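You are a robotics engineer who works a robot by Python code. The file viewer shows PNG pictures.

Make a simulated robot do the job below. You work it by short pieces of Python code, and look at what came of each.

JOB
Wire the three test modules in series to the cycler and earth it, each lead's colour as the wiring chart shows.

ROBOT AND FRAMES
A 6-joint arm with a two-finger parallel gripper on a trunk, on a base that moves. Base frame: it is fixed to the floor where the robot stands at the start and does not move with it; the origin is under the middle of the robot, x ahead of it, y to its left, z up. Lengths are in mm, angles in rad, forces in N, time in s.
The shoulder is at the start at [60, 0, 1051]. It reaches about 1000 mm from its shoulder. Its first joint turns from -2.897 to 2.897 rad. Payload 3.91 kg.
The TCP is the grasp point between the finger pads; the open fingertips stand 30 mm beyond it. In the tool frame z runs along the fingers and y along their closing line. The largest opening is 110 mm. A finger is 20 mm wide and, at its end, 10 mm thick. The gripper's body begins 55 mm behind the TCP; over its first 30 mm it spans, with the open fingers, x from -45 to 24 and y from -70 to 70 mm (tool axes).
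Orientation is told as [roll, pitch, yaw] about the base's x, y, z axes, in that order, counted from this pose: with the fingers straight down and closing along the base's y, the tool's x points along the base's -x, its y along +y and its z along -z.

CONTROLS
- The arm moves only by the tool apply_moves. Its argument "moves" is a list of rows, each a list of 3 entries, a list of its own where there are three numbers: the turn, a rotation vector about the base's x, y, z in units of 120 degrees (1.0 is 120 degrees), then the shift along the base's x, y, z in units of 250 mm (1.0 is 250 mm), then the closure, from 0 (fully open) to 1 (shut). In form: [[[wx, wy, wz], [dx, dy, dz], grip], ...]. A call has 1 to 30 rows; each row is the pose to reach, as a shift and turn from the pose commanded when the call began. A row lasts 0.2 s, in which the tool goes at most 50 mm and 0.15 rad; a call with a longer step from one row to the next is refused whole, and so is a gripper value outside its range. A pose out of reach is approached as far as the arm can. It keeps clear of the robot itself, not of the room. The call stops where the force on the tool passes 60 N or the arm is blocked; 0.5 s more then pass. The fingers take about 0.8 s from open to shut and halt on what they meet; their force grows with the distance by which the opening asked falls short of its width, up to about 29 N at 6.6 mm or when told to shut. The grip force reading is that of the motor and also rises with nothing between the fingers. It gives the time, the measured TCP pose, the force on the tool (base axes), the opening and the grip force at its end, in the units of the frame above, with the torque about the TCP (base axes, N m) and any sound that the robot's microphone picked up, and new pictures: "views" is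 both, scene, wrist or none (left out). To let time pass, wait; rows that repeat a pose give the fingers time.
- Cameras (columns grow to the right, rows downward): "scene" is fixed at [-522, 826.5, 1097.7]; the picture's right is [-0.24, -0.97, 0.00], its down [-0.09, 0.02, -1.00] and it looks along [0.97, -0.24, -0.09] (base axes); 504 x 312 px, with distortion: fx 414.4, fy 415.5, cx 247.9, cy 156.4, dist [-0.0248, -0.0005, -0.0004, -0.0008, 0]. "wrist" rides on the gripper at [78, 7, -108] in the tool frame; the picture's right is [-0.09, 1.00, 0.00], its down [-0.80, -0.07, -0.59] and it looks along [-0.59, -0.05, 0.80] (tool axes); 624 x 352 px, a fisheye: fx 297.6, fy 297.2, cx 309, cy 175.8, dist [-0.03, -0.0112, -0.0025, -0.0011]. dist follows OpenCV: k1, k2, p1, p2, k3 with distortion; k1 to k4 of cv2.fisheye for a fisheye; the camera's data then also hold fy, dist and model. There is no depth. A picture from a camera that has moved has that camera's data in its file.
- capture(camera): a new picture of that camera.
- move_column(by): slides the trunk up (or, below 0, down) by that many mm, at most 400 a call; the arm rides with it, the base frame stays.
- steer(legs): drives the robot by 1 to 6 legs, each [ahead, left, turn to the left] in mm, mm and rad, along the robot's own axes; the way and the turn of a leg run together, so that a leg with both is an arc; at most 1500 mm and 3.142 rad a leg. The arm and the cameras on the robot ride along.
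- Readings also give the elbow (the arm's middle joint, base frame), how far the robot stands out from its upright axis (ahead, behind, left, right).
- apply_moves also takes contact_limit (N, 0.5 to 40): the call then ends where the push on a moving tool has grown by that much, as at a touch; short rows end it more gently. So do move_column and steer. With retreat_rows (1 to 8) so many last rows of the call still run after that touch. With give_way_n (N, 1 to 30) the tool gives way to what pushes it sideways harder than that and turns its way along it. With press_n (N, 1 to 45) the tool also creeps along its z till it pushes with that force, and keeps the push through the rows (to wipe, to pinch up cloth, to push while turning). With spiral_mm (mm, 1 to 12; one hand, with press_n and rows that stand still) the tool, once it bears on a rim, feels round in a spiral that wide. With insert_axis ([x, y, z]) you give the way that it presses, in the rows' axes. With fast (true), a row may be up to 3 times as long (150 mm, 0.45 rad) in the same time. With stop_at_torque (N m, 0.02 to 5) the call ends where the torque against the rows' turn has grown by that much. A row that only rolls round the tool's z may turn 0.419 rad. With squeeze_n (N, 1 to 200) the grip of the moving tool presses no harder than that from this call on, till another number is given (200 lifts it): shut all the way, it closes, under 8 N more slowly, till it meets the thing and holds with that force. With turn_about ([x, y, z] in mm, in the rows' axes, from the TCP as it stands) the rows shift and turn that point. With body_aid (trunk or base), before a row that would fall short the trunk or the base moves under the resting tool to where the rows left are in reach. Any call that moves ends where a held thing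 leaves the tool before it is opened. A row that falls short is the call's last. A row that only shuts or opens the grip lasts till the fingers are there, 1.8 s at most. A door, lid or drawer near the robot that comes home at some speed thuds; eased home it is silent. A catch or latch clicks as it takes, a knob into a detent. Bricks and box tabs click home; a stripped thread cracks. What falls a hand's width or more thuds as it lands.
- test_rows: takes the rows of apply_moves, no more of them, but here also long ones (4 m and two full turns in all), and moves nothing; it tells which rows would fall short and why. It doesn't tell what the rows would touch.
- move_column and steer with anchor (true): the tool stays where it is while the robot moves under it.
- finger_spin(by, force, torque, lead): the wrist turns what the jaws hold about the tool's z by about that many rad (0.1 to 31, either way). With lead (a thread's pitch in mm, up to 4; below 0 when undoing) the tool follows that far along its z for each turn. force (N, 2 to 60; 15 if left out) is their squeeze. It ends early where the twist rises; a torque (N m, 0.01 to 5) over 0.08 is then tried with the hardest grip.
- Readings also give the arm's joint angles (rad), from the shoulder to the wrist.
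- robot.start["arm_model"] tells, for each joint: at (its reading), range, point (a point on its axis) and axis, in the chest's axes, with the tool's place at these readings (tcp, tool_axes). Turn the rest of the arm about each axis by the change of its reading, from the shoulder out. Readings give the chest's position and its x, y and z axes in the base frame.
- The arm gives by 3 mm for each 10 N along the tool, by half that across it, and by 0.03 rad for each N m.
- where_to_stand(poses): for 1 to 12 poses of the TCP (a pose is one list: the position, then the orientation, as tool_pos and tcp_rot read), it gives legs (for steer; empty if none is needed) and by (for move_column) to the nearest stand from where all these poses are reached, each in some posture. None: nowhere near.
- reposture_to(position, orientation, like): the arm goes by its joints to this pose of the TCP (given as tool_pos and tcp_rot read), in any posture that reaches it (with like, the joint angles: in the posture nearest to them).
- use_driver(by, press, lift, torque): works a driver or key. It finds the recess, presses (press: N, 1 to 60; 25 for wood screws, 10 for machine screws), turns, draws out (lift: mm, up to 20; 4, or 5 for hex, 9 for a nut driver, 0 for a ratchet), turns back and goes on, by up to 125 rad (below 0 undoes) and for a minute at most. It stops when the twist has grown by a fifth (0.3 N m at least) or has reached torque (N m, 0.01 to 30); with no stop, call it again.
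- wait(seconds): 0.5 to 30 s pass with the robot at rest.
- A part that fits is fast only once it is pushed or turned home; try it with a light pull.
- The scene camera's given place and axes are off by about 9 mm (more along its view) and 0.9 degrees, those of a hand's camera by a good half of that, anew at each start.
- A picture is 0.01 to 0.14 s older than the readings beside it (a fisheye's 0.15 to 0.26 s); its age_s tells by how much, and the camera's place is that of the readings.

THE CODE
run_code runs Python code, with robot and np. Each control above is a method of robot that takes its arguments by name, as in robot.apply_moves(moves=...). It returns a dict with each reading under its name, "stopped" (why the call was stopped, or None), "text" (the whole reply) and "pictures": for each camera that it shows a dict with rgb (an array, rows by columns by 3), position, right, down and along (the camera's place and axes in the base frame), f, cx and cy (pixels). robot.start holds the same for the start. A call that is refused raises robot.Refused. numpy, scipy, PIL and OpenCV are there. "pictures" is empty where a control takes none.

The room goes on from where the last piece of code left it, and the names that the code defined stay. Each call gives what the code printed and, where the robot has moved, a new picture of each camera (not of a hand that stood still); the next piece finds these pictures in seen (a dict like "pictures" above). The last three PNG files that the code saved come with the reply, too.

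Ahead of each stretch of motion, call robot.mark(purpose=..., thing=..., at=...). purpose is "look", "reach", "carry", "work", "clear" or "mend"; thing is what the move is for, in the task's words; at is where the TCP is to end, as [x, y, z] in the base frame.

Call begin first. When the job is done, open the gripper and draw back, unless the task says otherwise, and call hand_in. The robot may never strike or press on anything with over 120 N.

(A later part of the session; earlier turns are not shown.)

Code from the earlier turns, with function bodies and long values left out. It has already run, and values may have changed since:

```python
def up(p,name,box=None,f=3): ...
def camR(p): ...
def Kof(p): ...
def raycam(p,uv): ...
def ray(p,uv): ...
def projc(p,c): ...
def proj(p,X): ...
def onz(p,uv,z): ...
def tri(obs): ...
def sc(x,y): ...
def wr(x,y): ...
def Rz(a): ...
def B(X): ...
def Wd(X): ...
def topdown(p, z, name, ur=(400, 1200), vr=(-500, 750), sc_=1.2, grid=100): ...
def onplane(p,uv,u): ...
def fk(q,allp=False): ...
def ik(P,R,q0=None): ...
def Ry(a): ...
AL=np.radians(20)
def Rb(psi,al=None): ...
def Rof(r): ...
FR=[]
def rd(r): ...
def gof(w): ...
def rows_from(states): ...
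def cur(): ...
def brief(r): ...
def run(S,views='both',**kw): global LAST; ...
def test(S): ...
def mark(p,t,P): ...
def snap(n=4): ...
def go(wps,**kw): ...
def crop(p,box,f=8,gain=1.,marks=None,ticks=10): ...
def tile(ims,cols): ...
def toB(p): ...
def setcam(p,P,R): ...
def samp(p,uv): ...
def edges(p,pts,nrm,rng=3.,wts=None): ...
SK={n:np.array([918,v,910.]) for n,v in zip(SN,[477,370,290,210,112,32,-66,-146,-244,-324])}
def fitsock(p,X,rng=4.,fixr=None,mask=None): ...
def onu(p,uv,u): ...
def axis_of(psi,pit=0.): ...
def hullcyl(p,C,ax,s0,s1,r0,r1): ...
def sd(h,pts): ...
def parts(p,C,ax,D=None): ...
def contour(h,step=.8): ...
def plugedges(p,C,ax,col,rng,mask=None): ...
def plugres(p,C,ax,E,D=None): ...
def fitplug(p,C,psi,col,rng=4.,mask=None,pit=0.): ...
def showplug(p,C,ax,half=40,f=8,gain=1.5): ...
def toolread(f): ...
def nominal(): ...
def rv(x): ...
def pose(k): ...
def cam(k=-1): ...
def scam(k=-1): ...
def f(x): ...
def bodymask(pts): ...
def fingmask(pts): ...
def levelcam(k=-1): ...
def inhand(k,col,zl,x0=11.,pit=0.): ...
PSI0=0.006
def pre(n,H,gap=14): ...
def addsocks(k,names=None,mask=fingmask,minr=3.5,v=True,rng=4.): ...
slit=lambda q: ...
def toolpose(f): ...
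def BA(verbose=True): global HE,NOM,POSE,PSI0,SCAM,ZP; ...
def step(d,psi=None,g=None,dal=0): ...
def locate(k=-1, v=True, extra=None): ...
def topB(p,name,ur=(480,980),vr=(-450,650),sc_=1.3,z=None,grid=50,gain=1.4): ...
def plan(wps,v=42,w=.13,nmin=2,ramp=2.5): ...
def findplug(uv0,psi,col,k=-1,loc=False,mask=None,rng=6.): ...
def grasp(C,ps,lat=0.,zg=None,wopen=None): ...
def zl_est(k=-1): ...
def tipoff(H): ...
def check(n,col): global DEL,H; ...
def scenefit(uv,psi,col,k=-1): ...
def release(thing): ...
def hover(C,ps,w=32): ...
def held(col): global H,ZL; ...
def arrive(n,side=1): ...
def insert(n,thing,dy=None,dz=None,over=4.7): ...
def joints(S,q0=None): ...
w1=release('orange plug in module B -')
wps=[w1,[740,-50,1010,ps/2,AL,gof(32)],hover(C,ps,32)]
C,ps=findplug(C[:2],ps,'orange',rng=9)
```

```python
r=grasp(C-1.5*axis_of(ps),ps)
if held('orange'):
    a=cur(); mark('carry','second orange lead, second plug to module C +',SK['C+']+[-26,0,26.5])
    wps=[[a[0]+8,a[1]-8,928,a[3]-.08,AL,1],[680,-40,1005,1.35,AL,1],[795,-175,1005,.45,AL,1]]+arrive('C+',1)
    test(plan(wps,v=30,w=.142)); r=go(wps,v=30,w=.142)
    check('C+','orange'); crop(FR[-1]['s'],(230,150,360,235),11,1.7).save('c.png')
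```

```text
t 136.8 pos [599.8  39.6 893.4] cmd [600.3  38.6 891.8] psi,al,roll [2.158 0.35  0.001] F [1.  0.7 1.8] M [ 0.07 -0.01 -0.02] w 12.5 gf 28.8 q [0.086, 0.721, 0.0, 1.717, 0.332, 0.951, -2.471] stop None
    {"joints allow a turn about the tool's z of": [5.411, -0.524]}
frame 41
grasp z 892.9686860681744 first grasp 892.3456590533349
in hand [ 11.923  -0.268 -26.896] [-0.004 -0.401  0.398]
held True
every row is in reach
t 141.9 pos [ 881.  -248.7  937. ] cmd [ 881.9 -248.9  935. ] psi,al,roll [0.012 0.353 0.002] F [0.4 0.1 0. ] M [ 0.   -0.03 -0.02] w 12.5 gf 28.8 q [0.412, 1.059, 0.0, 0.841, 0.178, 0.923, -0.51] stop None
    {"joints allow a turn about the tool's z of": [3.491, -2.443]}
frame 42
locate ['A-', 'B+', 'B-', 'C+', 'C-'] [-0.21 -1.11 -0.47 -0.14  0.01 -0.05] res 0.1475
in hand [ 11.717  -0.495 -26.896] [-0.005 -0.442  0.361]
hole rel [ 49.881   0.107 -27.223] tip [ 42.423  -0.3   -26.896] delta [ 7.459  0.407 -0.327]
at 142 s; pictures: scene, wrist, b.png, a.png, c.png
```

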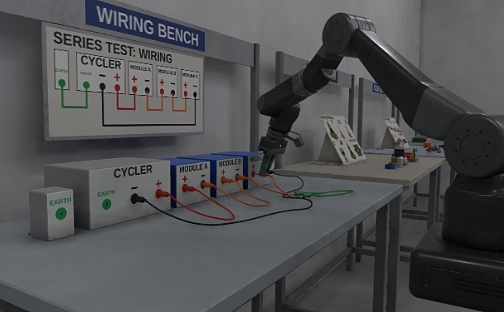

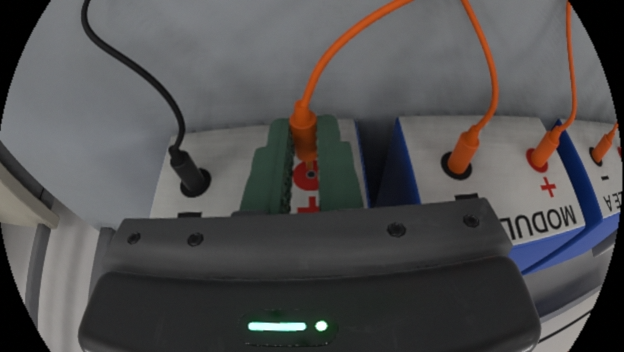

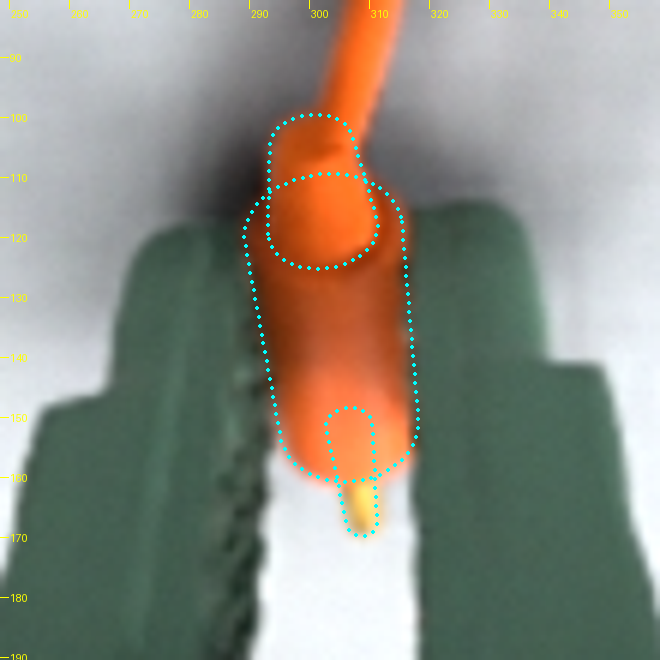

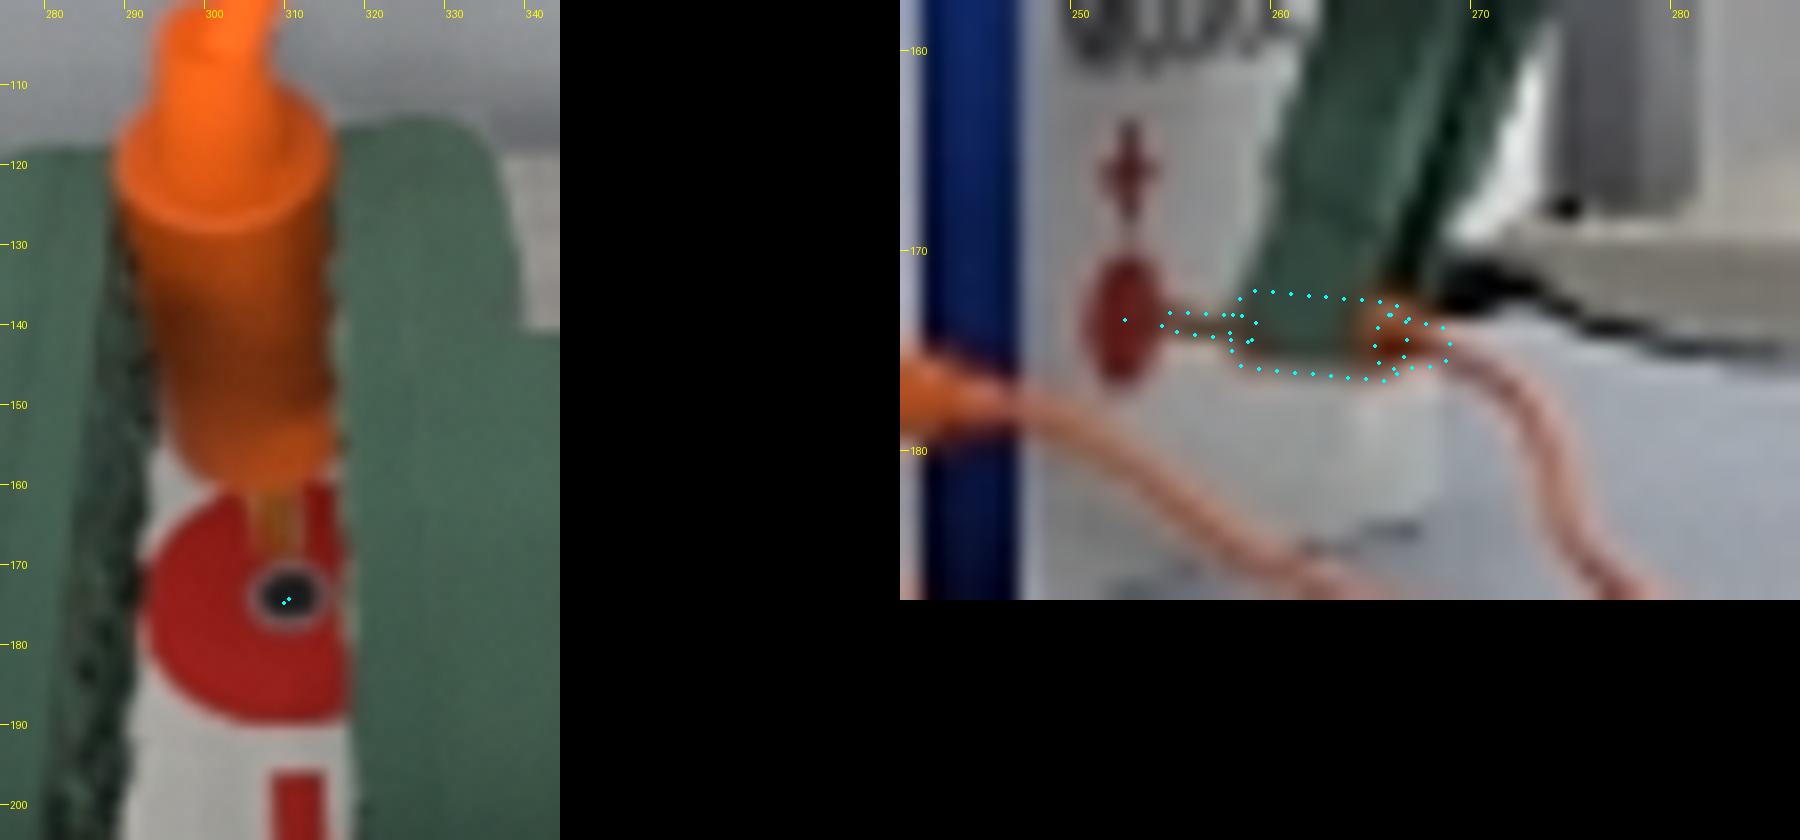

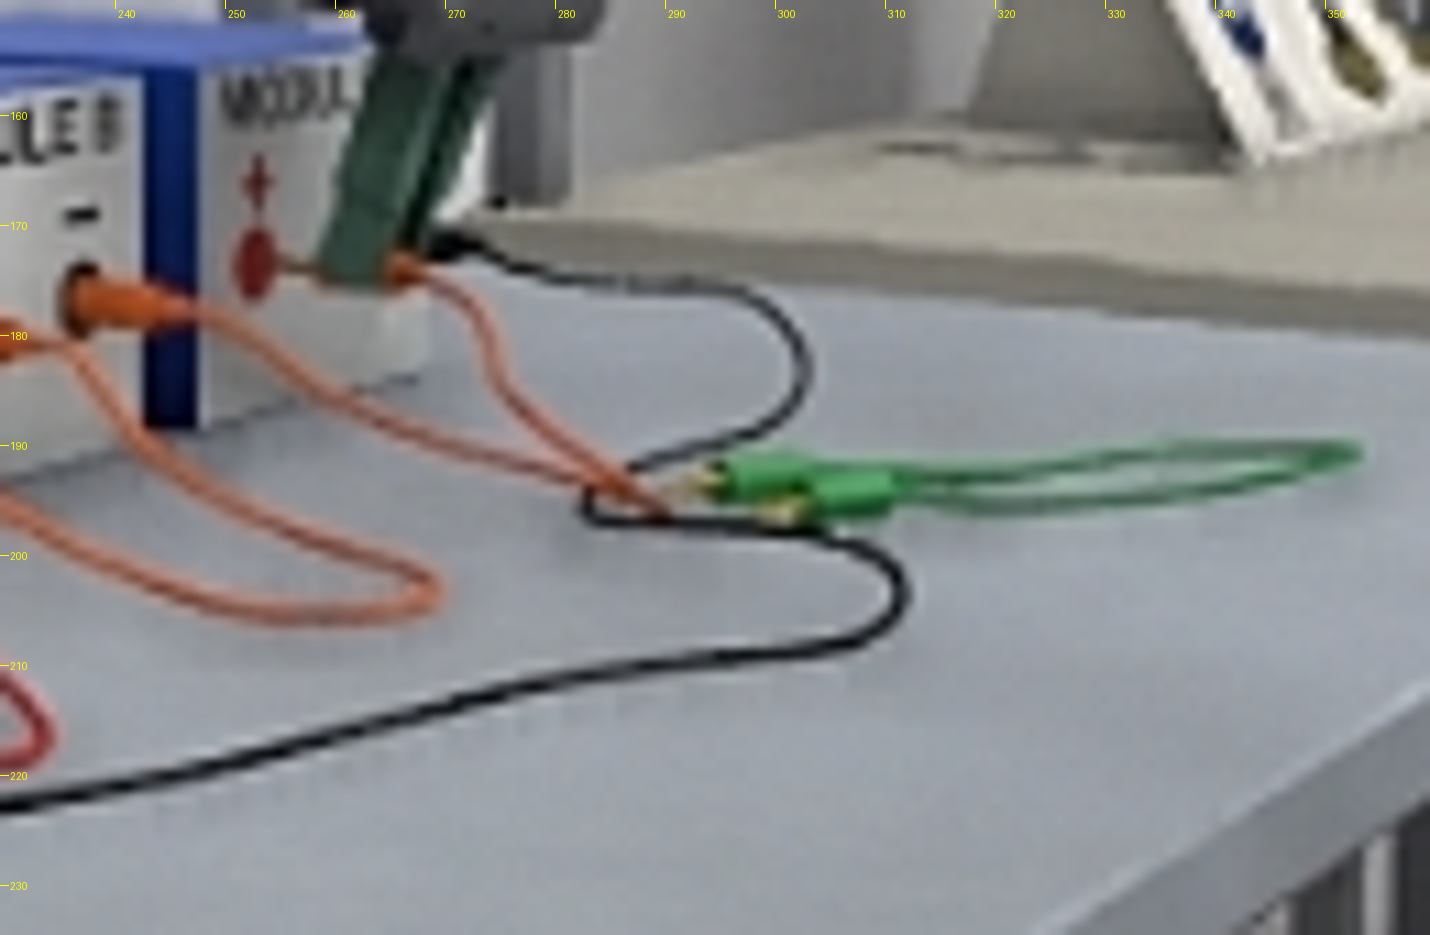

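```python
ok=insert('C+','orange plug into module C +')
if ok and B(LAST['ft_force'])[0]>2:
    C,ps=np.array([703,-196,ZP]),1.12
    w1=release('orange plug in module C +')
    mark('reach','green earth lead, first plug',[*(C-11*axis_of(ps))[:2],892])
    wps=[w1,[790,-235,990,ps/2,AL,gof(30)],hover(C,ps,28)]; test(plan(wps))
    r=go(wps,v=36,w=.142)
    C,ps=findplug(C[:2],ps,'green',loc=False)
```

```text
t 143.9 pos [ 905.8 -249.7  936.3] cmd [ 910.8 -248.2  934.7] psi,al,roll [0.009 0.335 0.   ] F [-13.9  -1.4   0. ] M [-0.04  0.3  -0.05] w 12.5 gf 29.2 q [0.394, 1.121, 0.0, 0.717, 0.154, 0.998, -0.466] stop None
    {"joints allow a turn about the tool's z of": [3.491, -2.443], 'heard': 'snap'}
t 144.5 pos [ 905.3 -248.7  935.3] cmd [ 903.1 -248.3  934.7] psi,al,roll [ 0.01   0.35  -0.004] F [ 3.9 -3.4 -0.9] M [-0.08 -0.06 -0.12] w 12.5 gf 29.0 q [0.396, 1.107, 0.0, 0.747, 0.161, 0.965, -0.475] stop None
    {"joints allow a turn about the tool's z of": [3.491, -2.443]}
frame 43
locate ['B+', 'B-', 'C-'] [ 0.59 -0.69  0.92  0.05 -0.01 -0.11] res 0.0475
hole rel [ 26.087  -0.269 -27.45 ] body front 25.422658006412 pull 3.9370552514783888
t 145.2 pos [ 905.1 -248.5  935.4] cmd [ 905.1 -248.2  934.7] psi,al,roll [0.006 0.345 0.004] F [ 0.5 -0.5  0.9] M [-0.03 -0.   -0.02] w 32.2 gf 0.1 q [0.396, 1.11, 0.0, 0.737, 0.166, 0.979, -0.475] stop None
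    {"joints allow a turn about the tool's z of": [3.491, -2.443]}
every row is in reach
t 148.2 pos [ 694.  -213.8  951.6] cmd [ 694.3 -214.   950. ] psi,al,roll [1.122 0.35  0.001] F [ 0.7  0.2 -0.1] M [0.01 0.02 0.  ] w 29.3 gf 0.1 q [0.569, 0.826, 0.0, 1.234, 0.382, 1.152, -1.862] stop None
    {"joints allow a turn about the tool's z of": [4.712, -1.047]}
frame 44
plug [ 706.472 -193.004  866.02 ] [1.107 0.017 0.134]
at 148 s; pictures: scene, wrist, a.png
```

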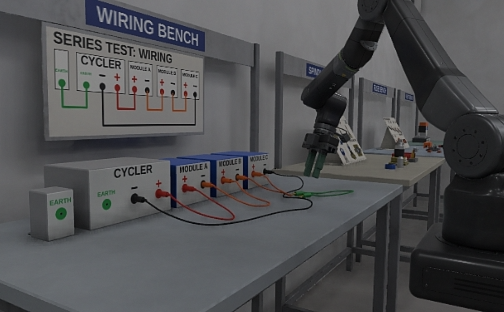

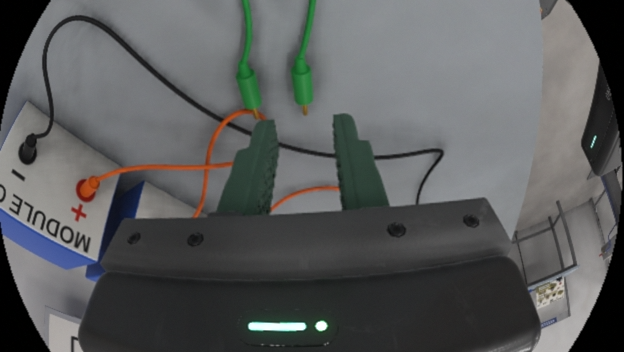

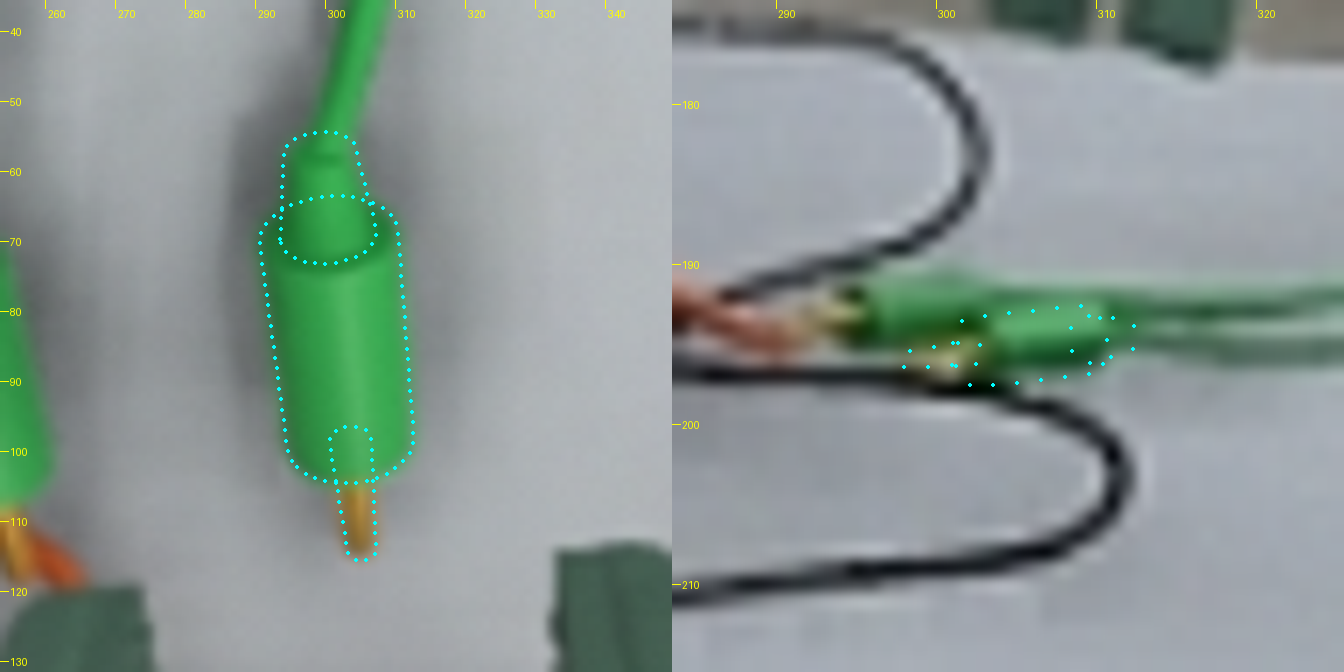

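```python
crop(FR[-1]['w'],(190,50,330,180),7,1.5).save('c.png')
r=grasp(C-1.5*axis_of(ps)+[-.4,0,0],ps)
if held('green'):
    a=cur(); mark('carry','green earth lead, first plug to the earth post',SK['E']+[-26,0,26.5])
    wps=[[a[0]-2,a[1]-5,930,a[3]-.02,AL,1],[680,-245,1130,.9,AL,1],[690,-205,1325,.6,AL,1]]
    test(plan(wps,v=32)); r=go(wps,v=32)
    crop(FR[-1]['s'],(220,30,370,235),5,1.7,ticks=0).save('a.png')
```

```text
t 150.2 pos [ 700.  -203.4  892. ] cmd [ 700.5 -204.2  891.8] psi,al,roll [1.104 0.349 0.001] F [ 0.2 -0.1  0.3] M [-0.01 -0.    0.  ] w 12.5 gf 29.1 q [0.548, 0.913, 0.0, 1.265, 0.408, 1.033, -1.876] stop None
    {"joints allow a turn about the tool's z of": [4.887, -1.047]}
frame 45
grasp z 892.7129491867345 first grasp 892.3456590533349
in hand [ 11.327  -0.161 -26.717] [ 0.01  -0.447  0.352]
held True
every row is in reach
t 154.7 pos [ 690.9 -204.6 1325.7] cmd [ 690. -205. 1325.] psi,al,roll [0.598 0.349 0.003] F [ 0.4  0.6 -0.7] M [ 0.04 -0.03  0.02] w 12.5 gf 29.1 q [0.546, 0.49, 0.0, 0.71, 0.325, 1.782, -1.049] stop None
    {"joints allow a turn about the tool's z of": [4.014, -1.92]}
frame 46
at 155 s; pictures: scene, wrist, c.png, b.png, a.png
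```

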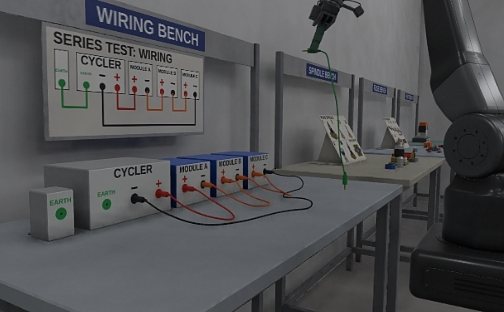

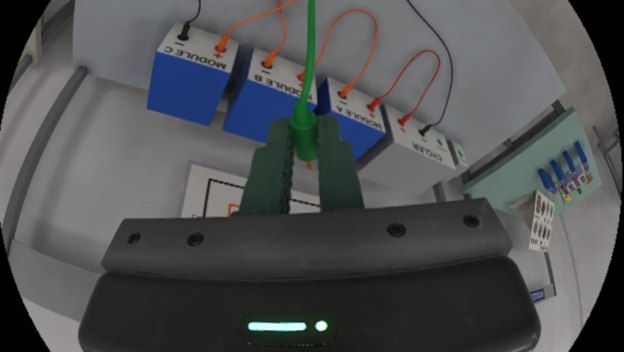

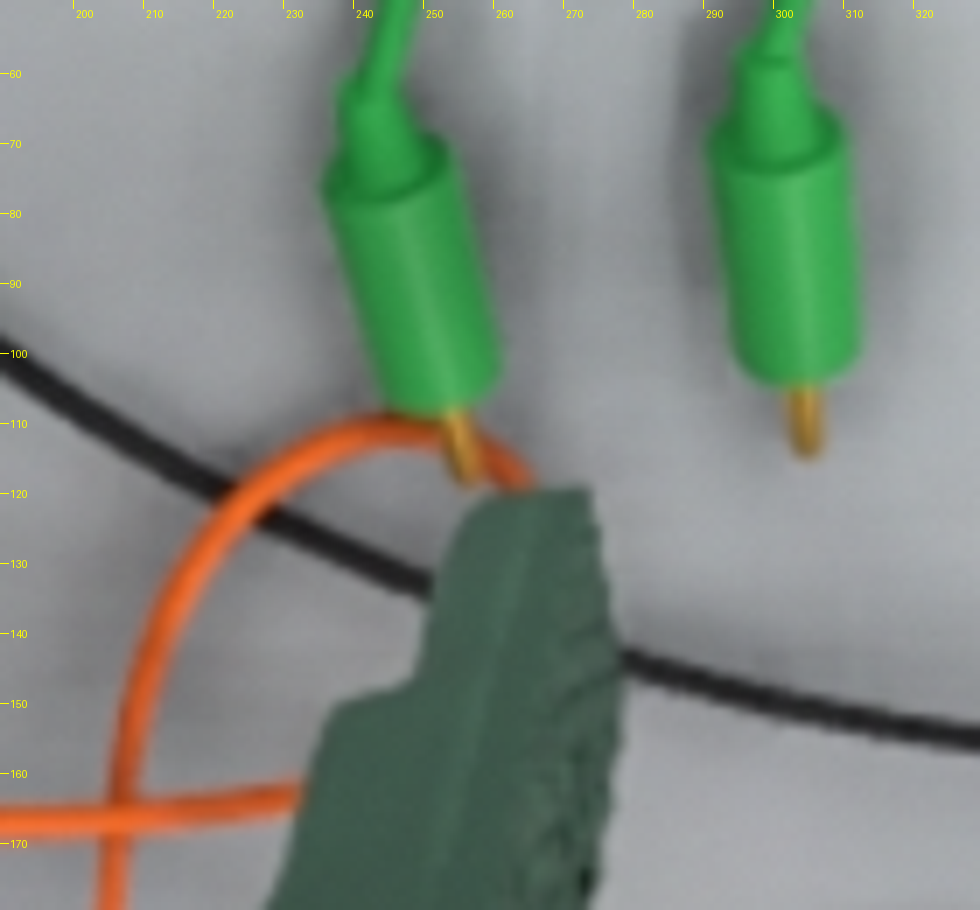

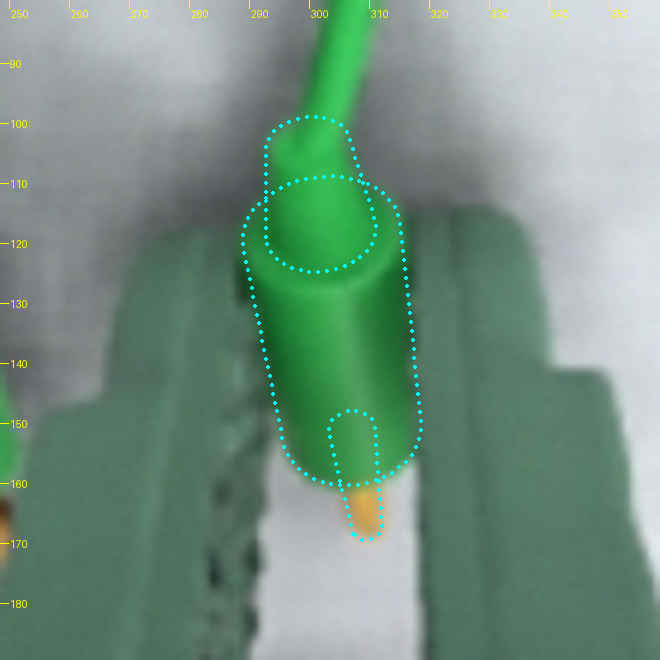

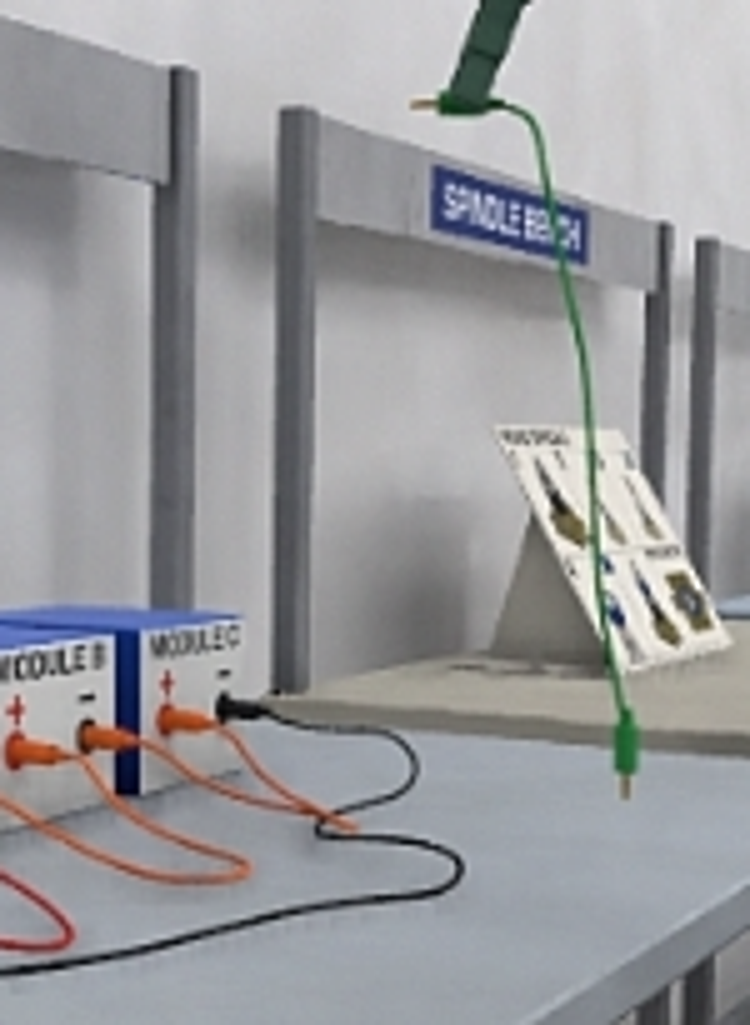

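```python
wps=[[700,60,1328,.3,AL,1],[700,290,1318,.1,AL,1],[703,365,1272,.05,AL,1],[720,445,1170,.02,AL,1],[785,485,1035,PSI0,AL,1]]+arrive('E',0)
S=plan(wps,v=40); print(len(S)); test(S); r=go(wps,v=40)
check('E','green'); topB(scam(),'c.png')
```

```text
29
every row is in reach
t 165.5 pos [876.7 482.8 937.7] cmd [875.6 481.2 934.8] psi,al,roll [ 0.008  0.345 -0.001] F [-0.6  0.1  0.5] M [-0.01 -0.01 -0.03] w 12.5 gf 29.6 q [-0.689, 1.155, 0.0, 0.723, -0.255, 1.005, 0.792] stop None
    {"joints allow a turn about the tool's z of": [2.094, -3.665]}
frame 47
locate ['E', 'cE', 'c-', 'c+'] [-1.4   2.08 -1.59 -0.05  0.02  0.07] res 0.1425
in hand [ 11.57   -0.261 -26.717] [ 0.005 -0.393  0.298]
hole rel [ 49.672  -3.069 -25.806] tip [ 41.827  -0.3   -26.717] delta [ 7.845 -2.769  0.912]
at 166 s; pictures: scene, wrist, a.png, c.png
```

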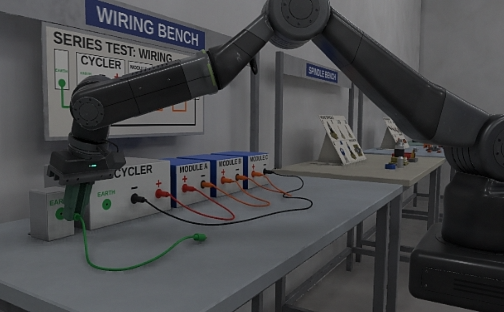

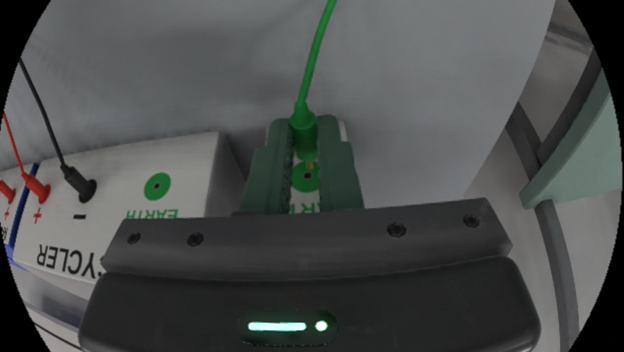

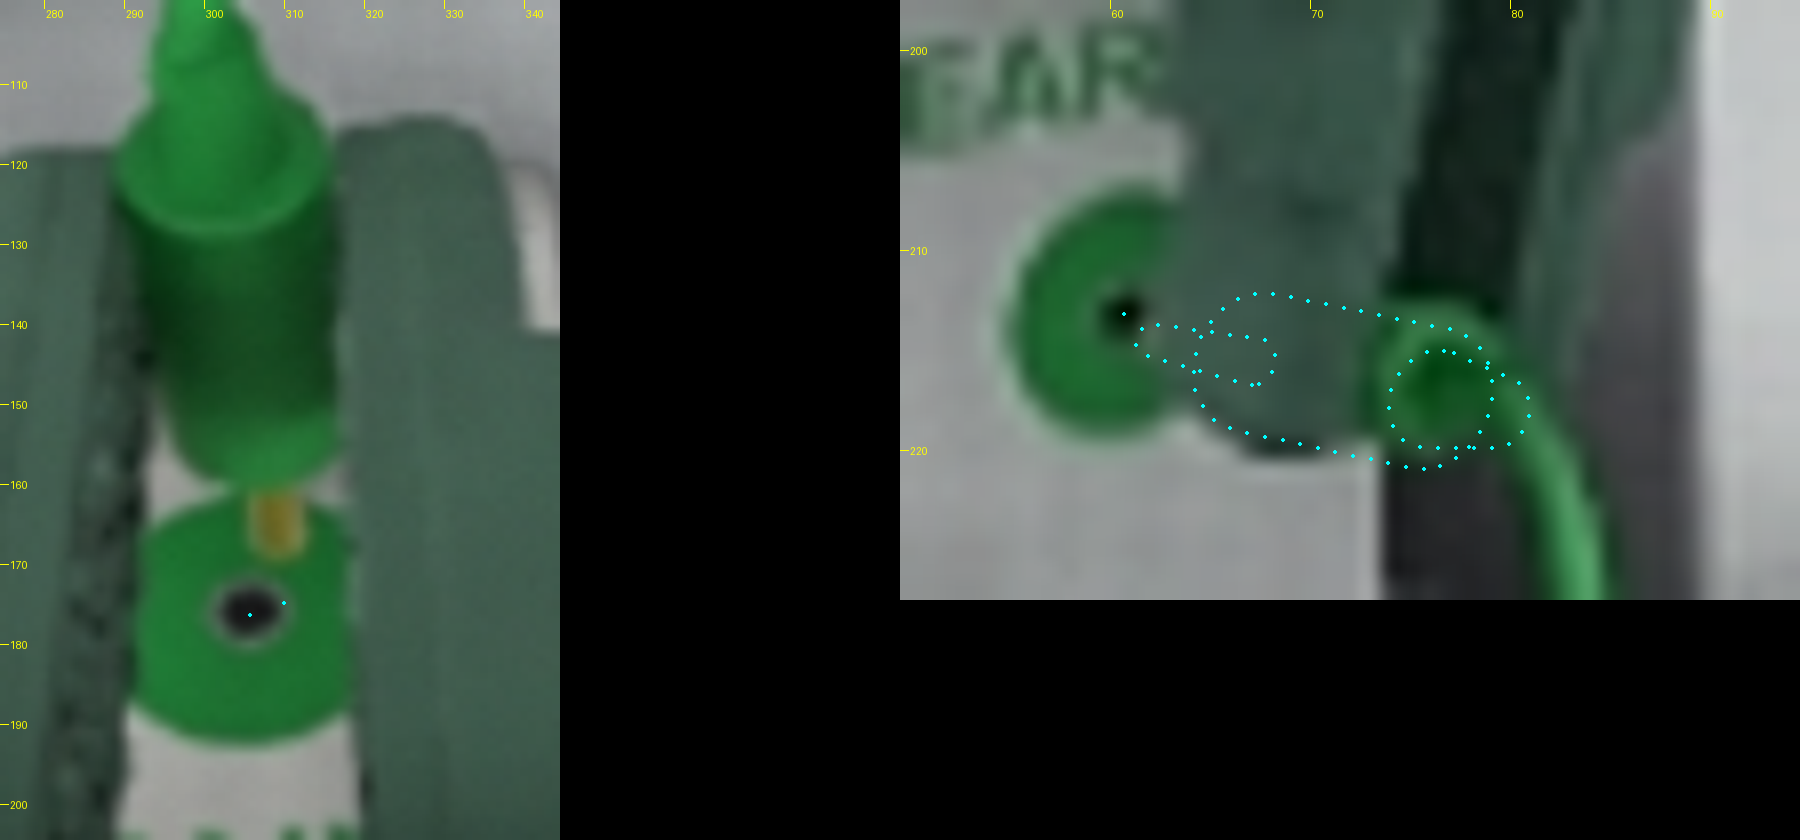

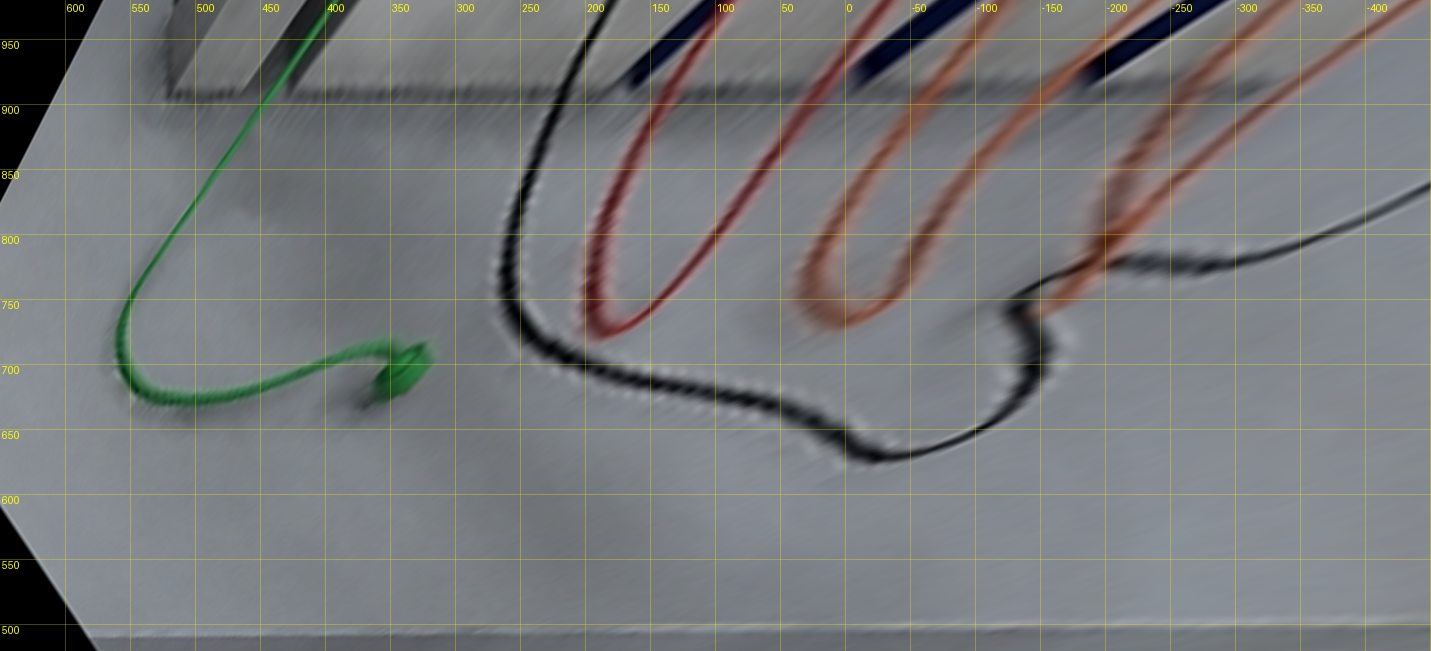

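```python
FR[-1]['w'],FR[-1]['s'],ws=snap(3); print([x['position'] for x in ws])
check('E','green'); topB(scam(),'c.png')
```

```text
[array([ 208.5,  884.1, 1011.8]), array([ 208.5,  884.1, 1011.8]), array([ 208.5,  884.1, 1011.8])]
locate ['E', 'cE', 'c-', 'c+'] [-0.76  0.09 -1.02 -0.06  0.02  0.02] res 0.11
in hand [ 11.622  -0.244 -26.717] [ 0.002 -0.43   0.27 ]
hole rel [ 49.075  -1.08  -26.306] tip [ 41.827  -0.3   -26.717] delta [ 7.248 -0.78   0.411]
at 170 s; pictures: a.png, c.png
```

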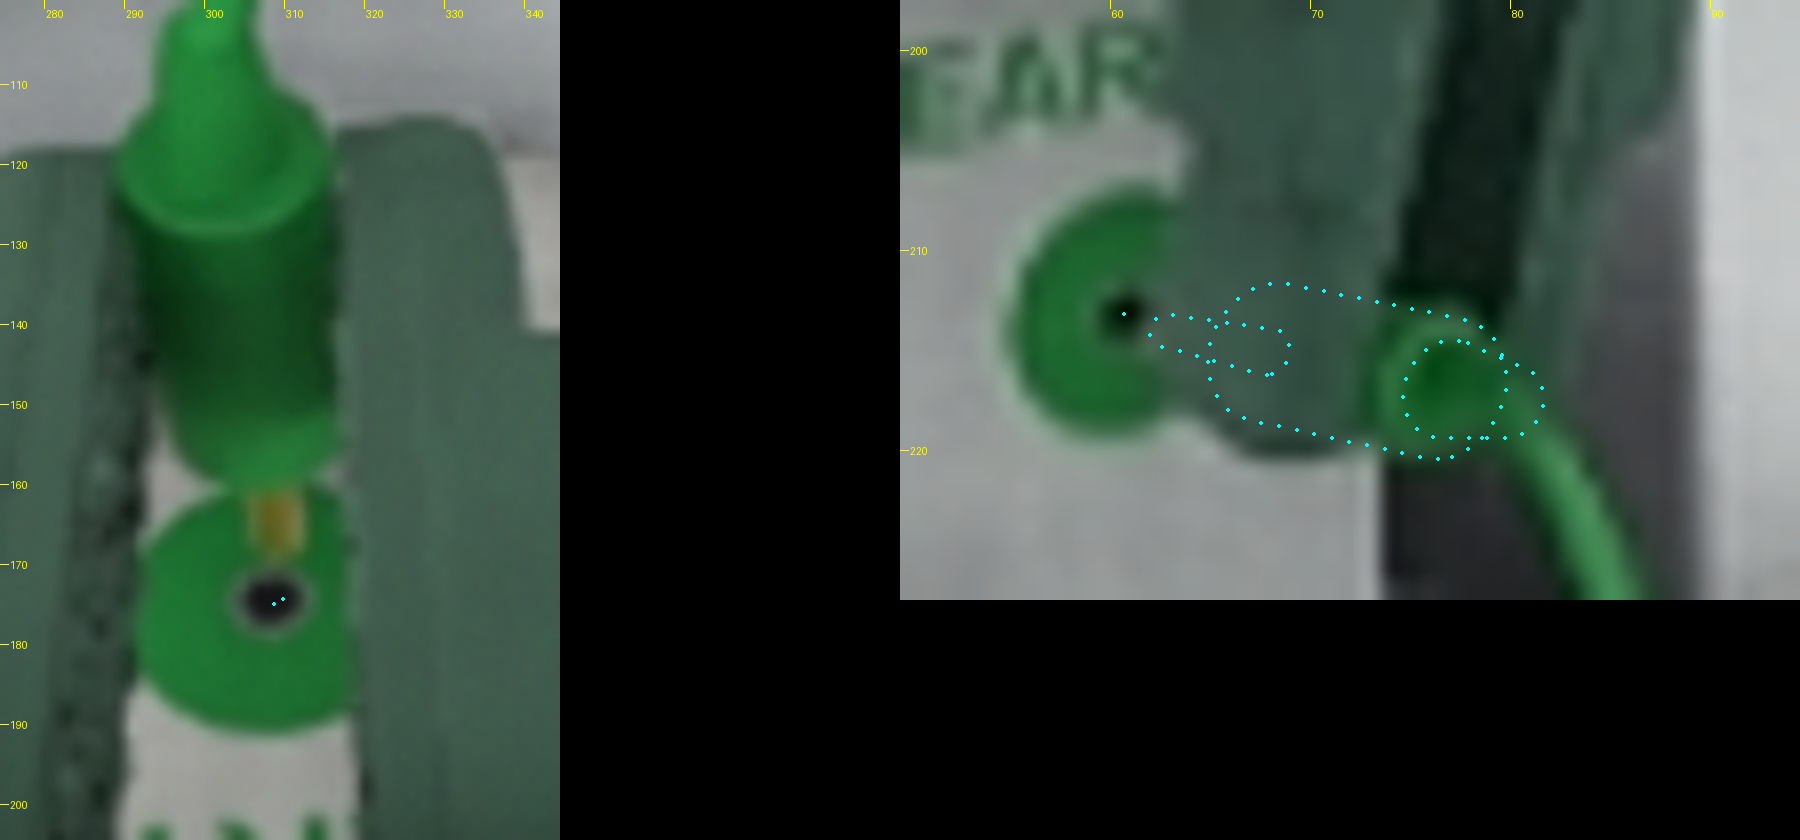

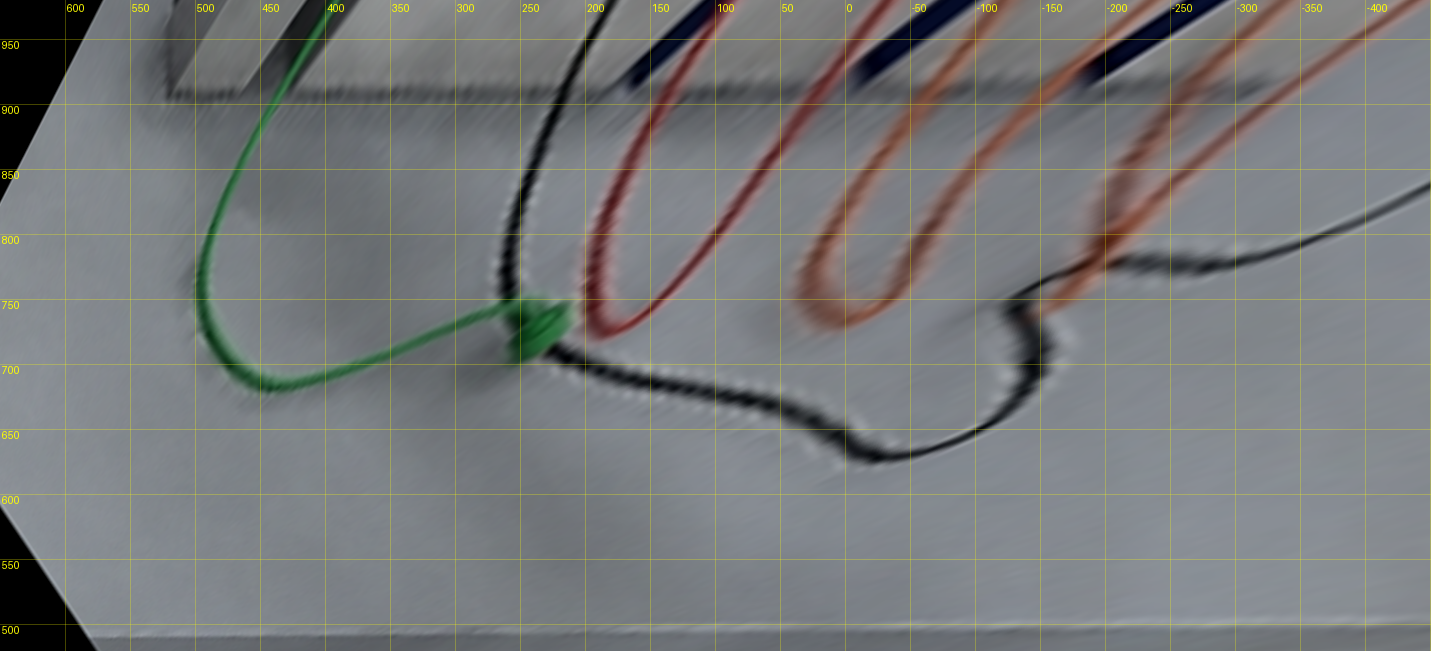

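```python
ok=insert('E','green plug into the earth post',dy=-.8,dz=.2)
topB(scam(),'c.png'); crop(FR[-1]['s'],(150,195,260,265),13,1.7).save('a.png')
```

```text
t 171.7 pos [900.  480.9 937.4] cmd [904.5 480.6 935. ] psi,al,roll [ 0.007  0.336 -0.004] F [-14.8  -1.3   2.8] M [-0.1   0.18 -0.04] w 12.5 gf 28.8 q [-0.667, 1.218, 0.0, 0.583, -0.232, 1.086, 0.742] stop None
    {"joints allow a turn about the tool's z of": [2.269, -3.665], 'heard': 'snap'}
t 172.3 pos [899.5 480.6 936.9] cmd [896.4 480.6 935. ] psi,al,roll [0.009 0.351 0.002] F [5.8 2.8 1.1] M [ 0.07 -0.17  0.11] w 12.5 gf 29.2 q [-0.67, 1.199, 0.0, 0.623, -0.243, 1.047, 0.754] stop None
    {"joints allow a turn about the tool's z of": [2.269, -3.665]}
frame 48
locate ['cE', 'c-', 'c+'] [-0.16  0.11  1.04 -0.12 -0.01 -0.05] res 0.17
hole rel [ 26.721  -0.371 -28.251] body front 24.827439258374852 pull 5.760217846395503
at 172 s; pictures: scene, wrist, c.png, a.png
```

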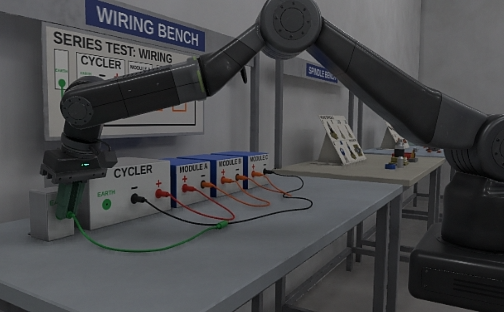

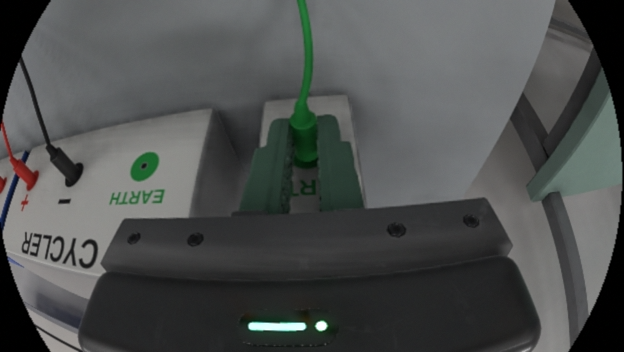

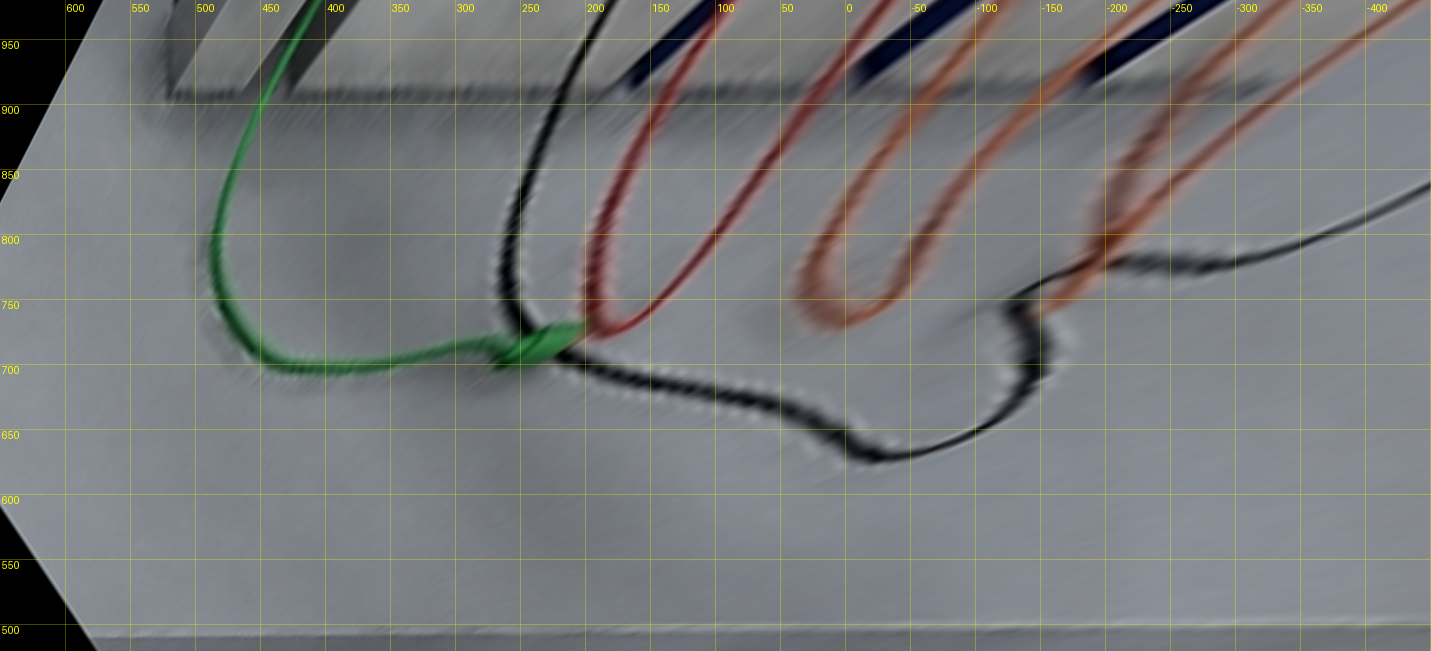

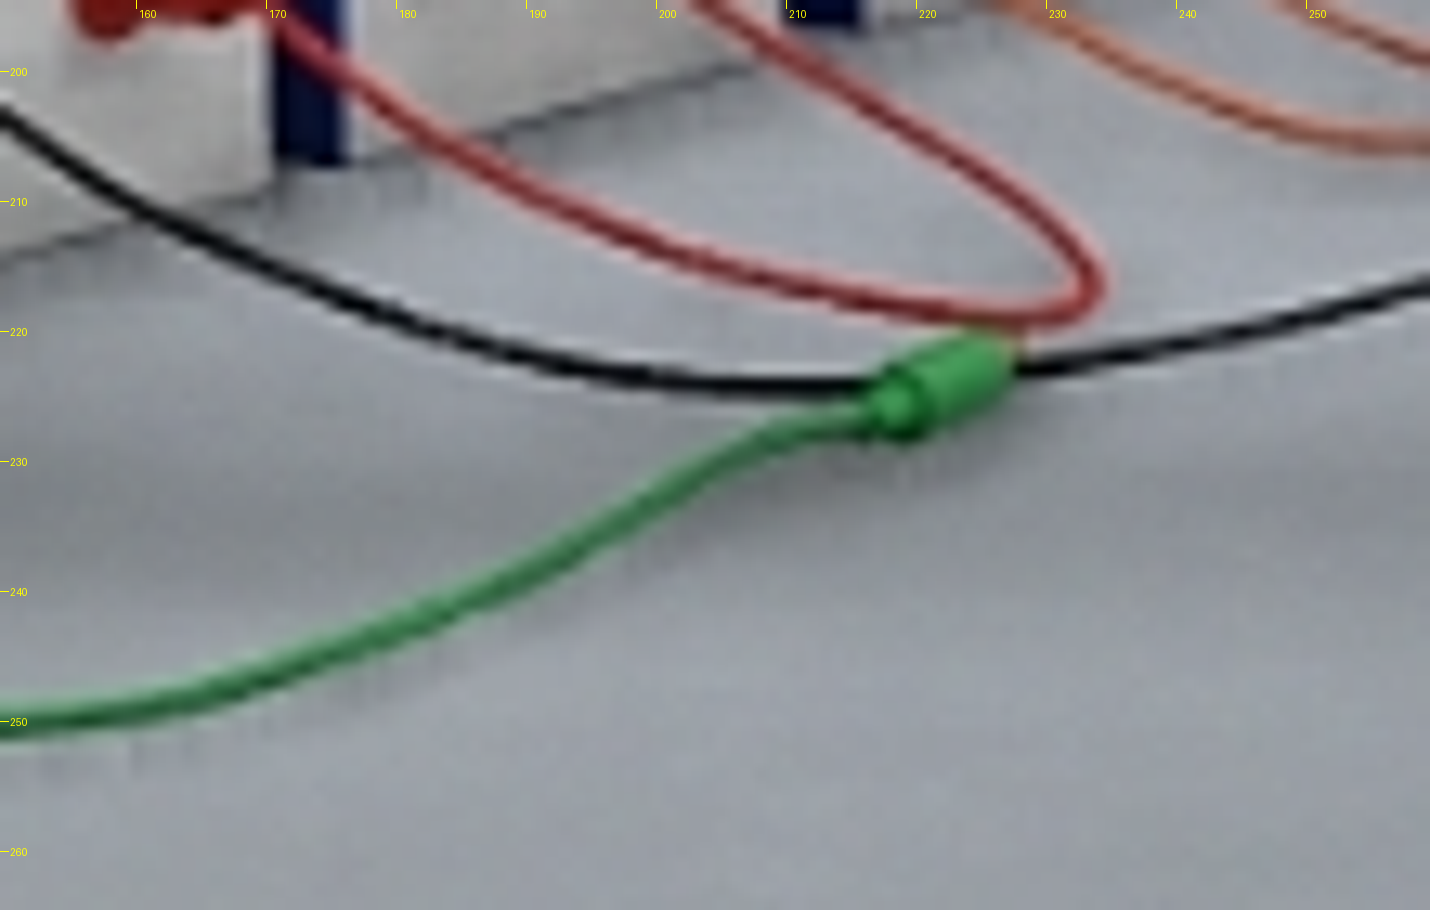

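```python
FR[-1]['s']=snap(1)[1]
C,ps=scenefit((222,224),-1.7,'green')
w1=release('green plug in the earth post')
mark('reach','green earth lead, second plug',[*(C-11*axis_of(ps))[:2],892])
wps=[w1,[800,385,1005,ps/2,AL,gof(30)],hover(C,ps,28)]; test(plan(wps))
r=go(wps,v=36,w=.142)
C,ps=findplug(C[:2],ps,'green',rng=9)
topB(cam(),'c.png',(620,820),(130,350),5,grid=20)
```

```text
scene plug [715.436 236.085 866.02 ] [-1.47  0.09  0.1 ]
t 172.9 pos [897.3 480.4 937.1] cmd [898.4 480.6 935. ] psi,al,roll [0.009 0.351 0.   ] F [-0.8 -0.1  0.4] M [-0.04 -0.02  0.  ] w 32.0 gf 0.0 q [-0.668, 1.199, 0.0, 0.627, -0.243, 1.044, 0.752] stop None
    {"joints allow a turn about the tool's z of": [2.269, -3.665]}
every row is in reach
t 176.2 pos [713.4 255.6 951. ] cmd [713.5 256.  950. ] psi,al,roll [-1.477  0.348 -0.001] F [0.3 0.3 0.3] M [ 0.01 -0.02  0.01] w 28.5 gf 0.2 q [-0.581, 0.799, 0.0, 1.431, -0.342, 1.103, 2.244] stop None
    {"joints allow a turn about the tool's z of": [0.698, -5.236]}
frame 49
plug [711.136 234.8   866.02 ] [-1.455  0.115  0.185]
at 176 s; pictures: scene, wrist, a.png, c.png
```

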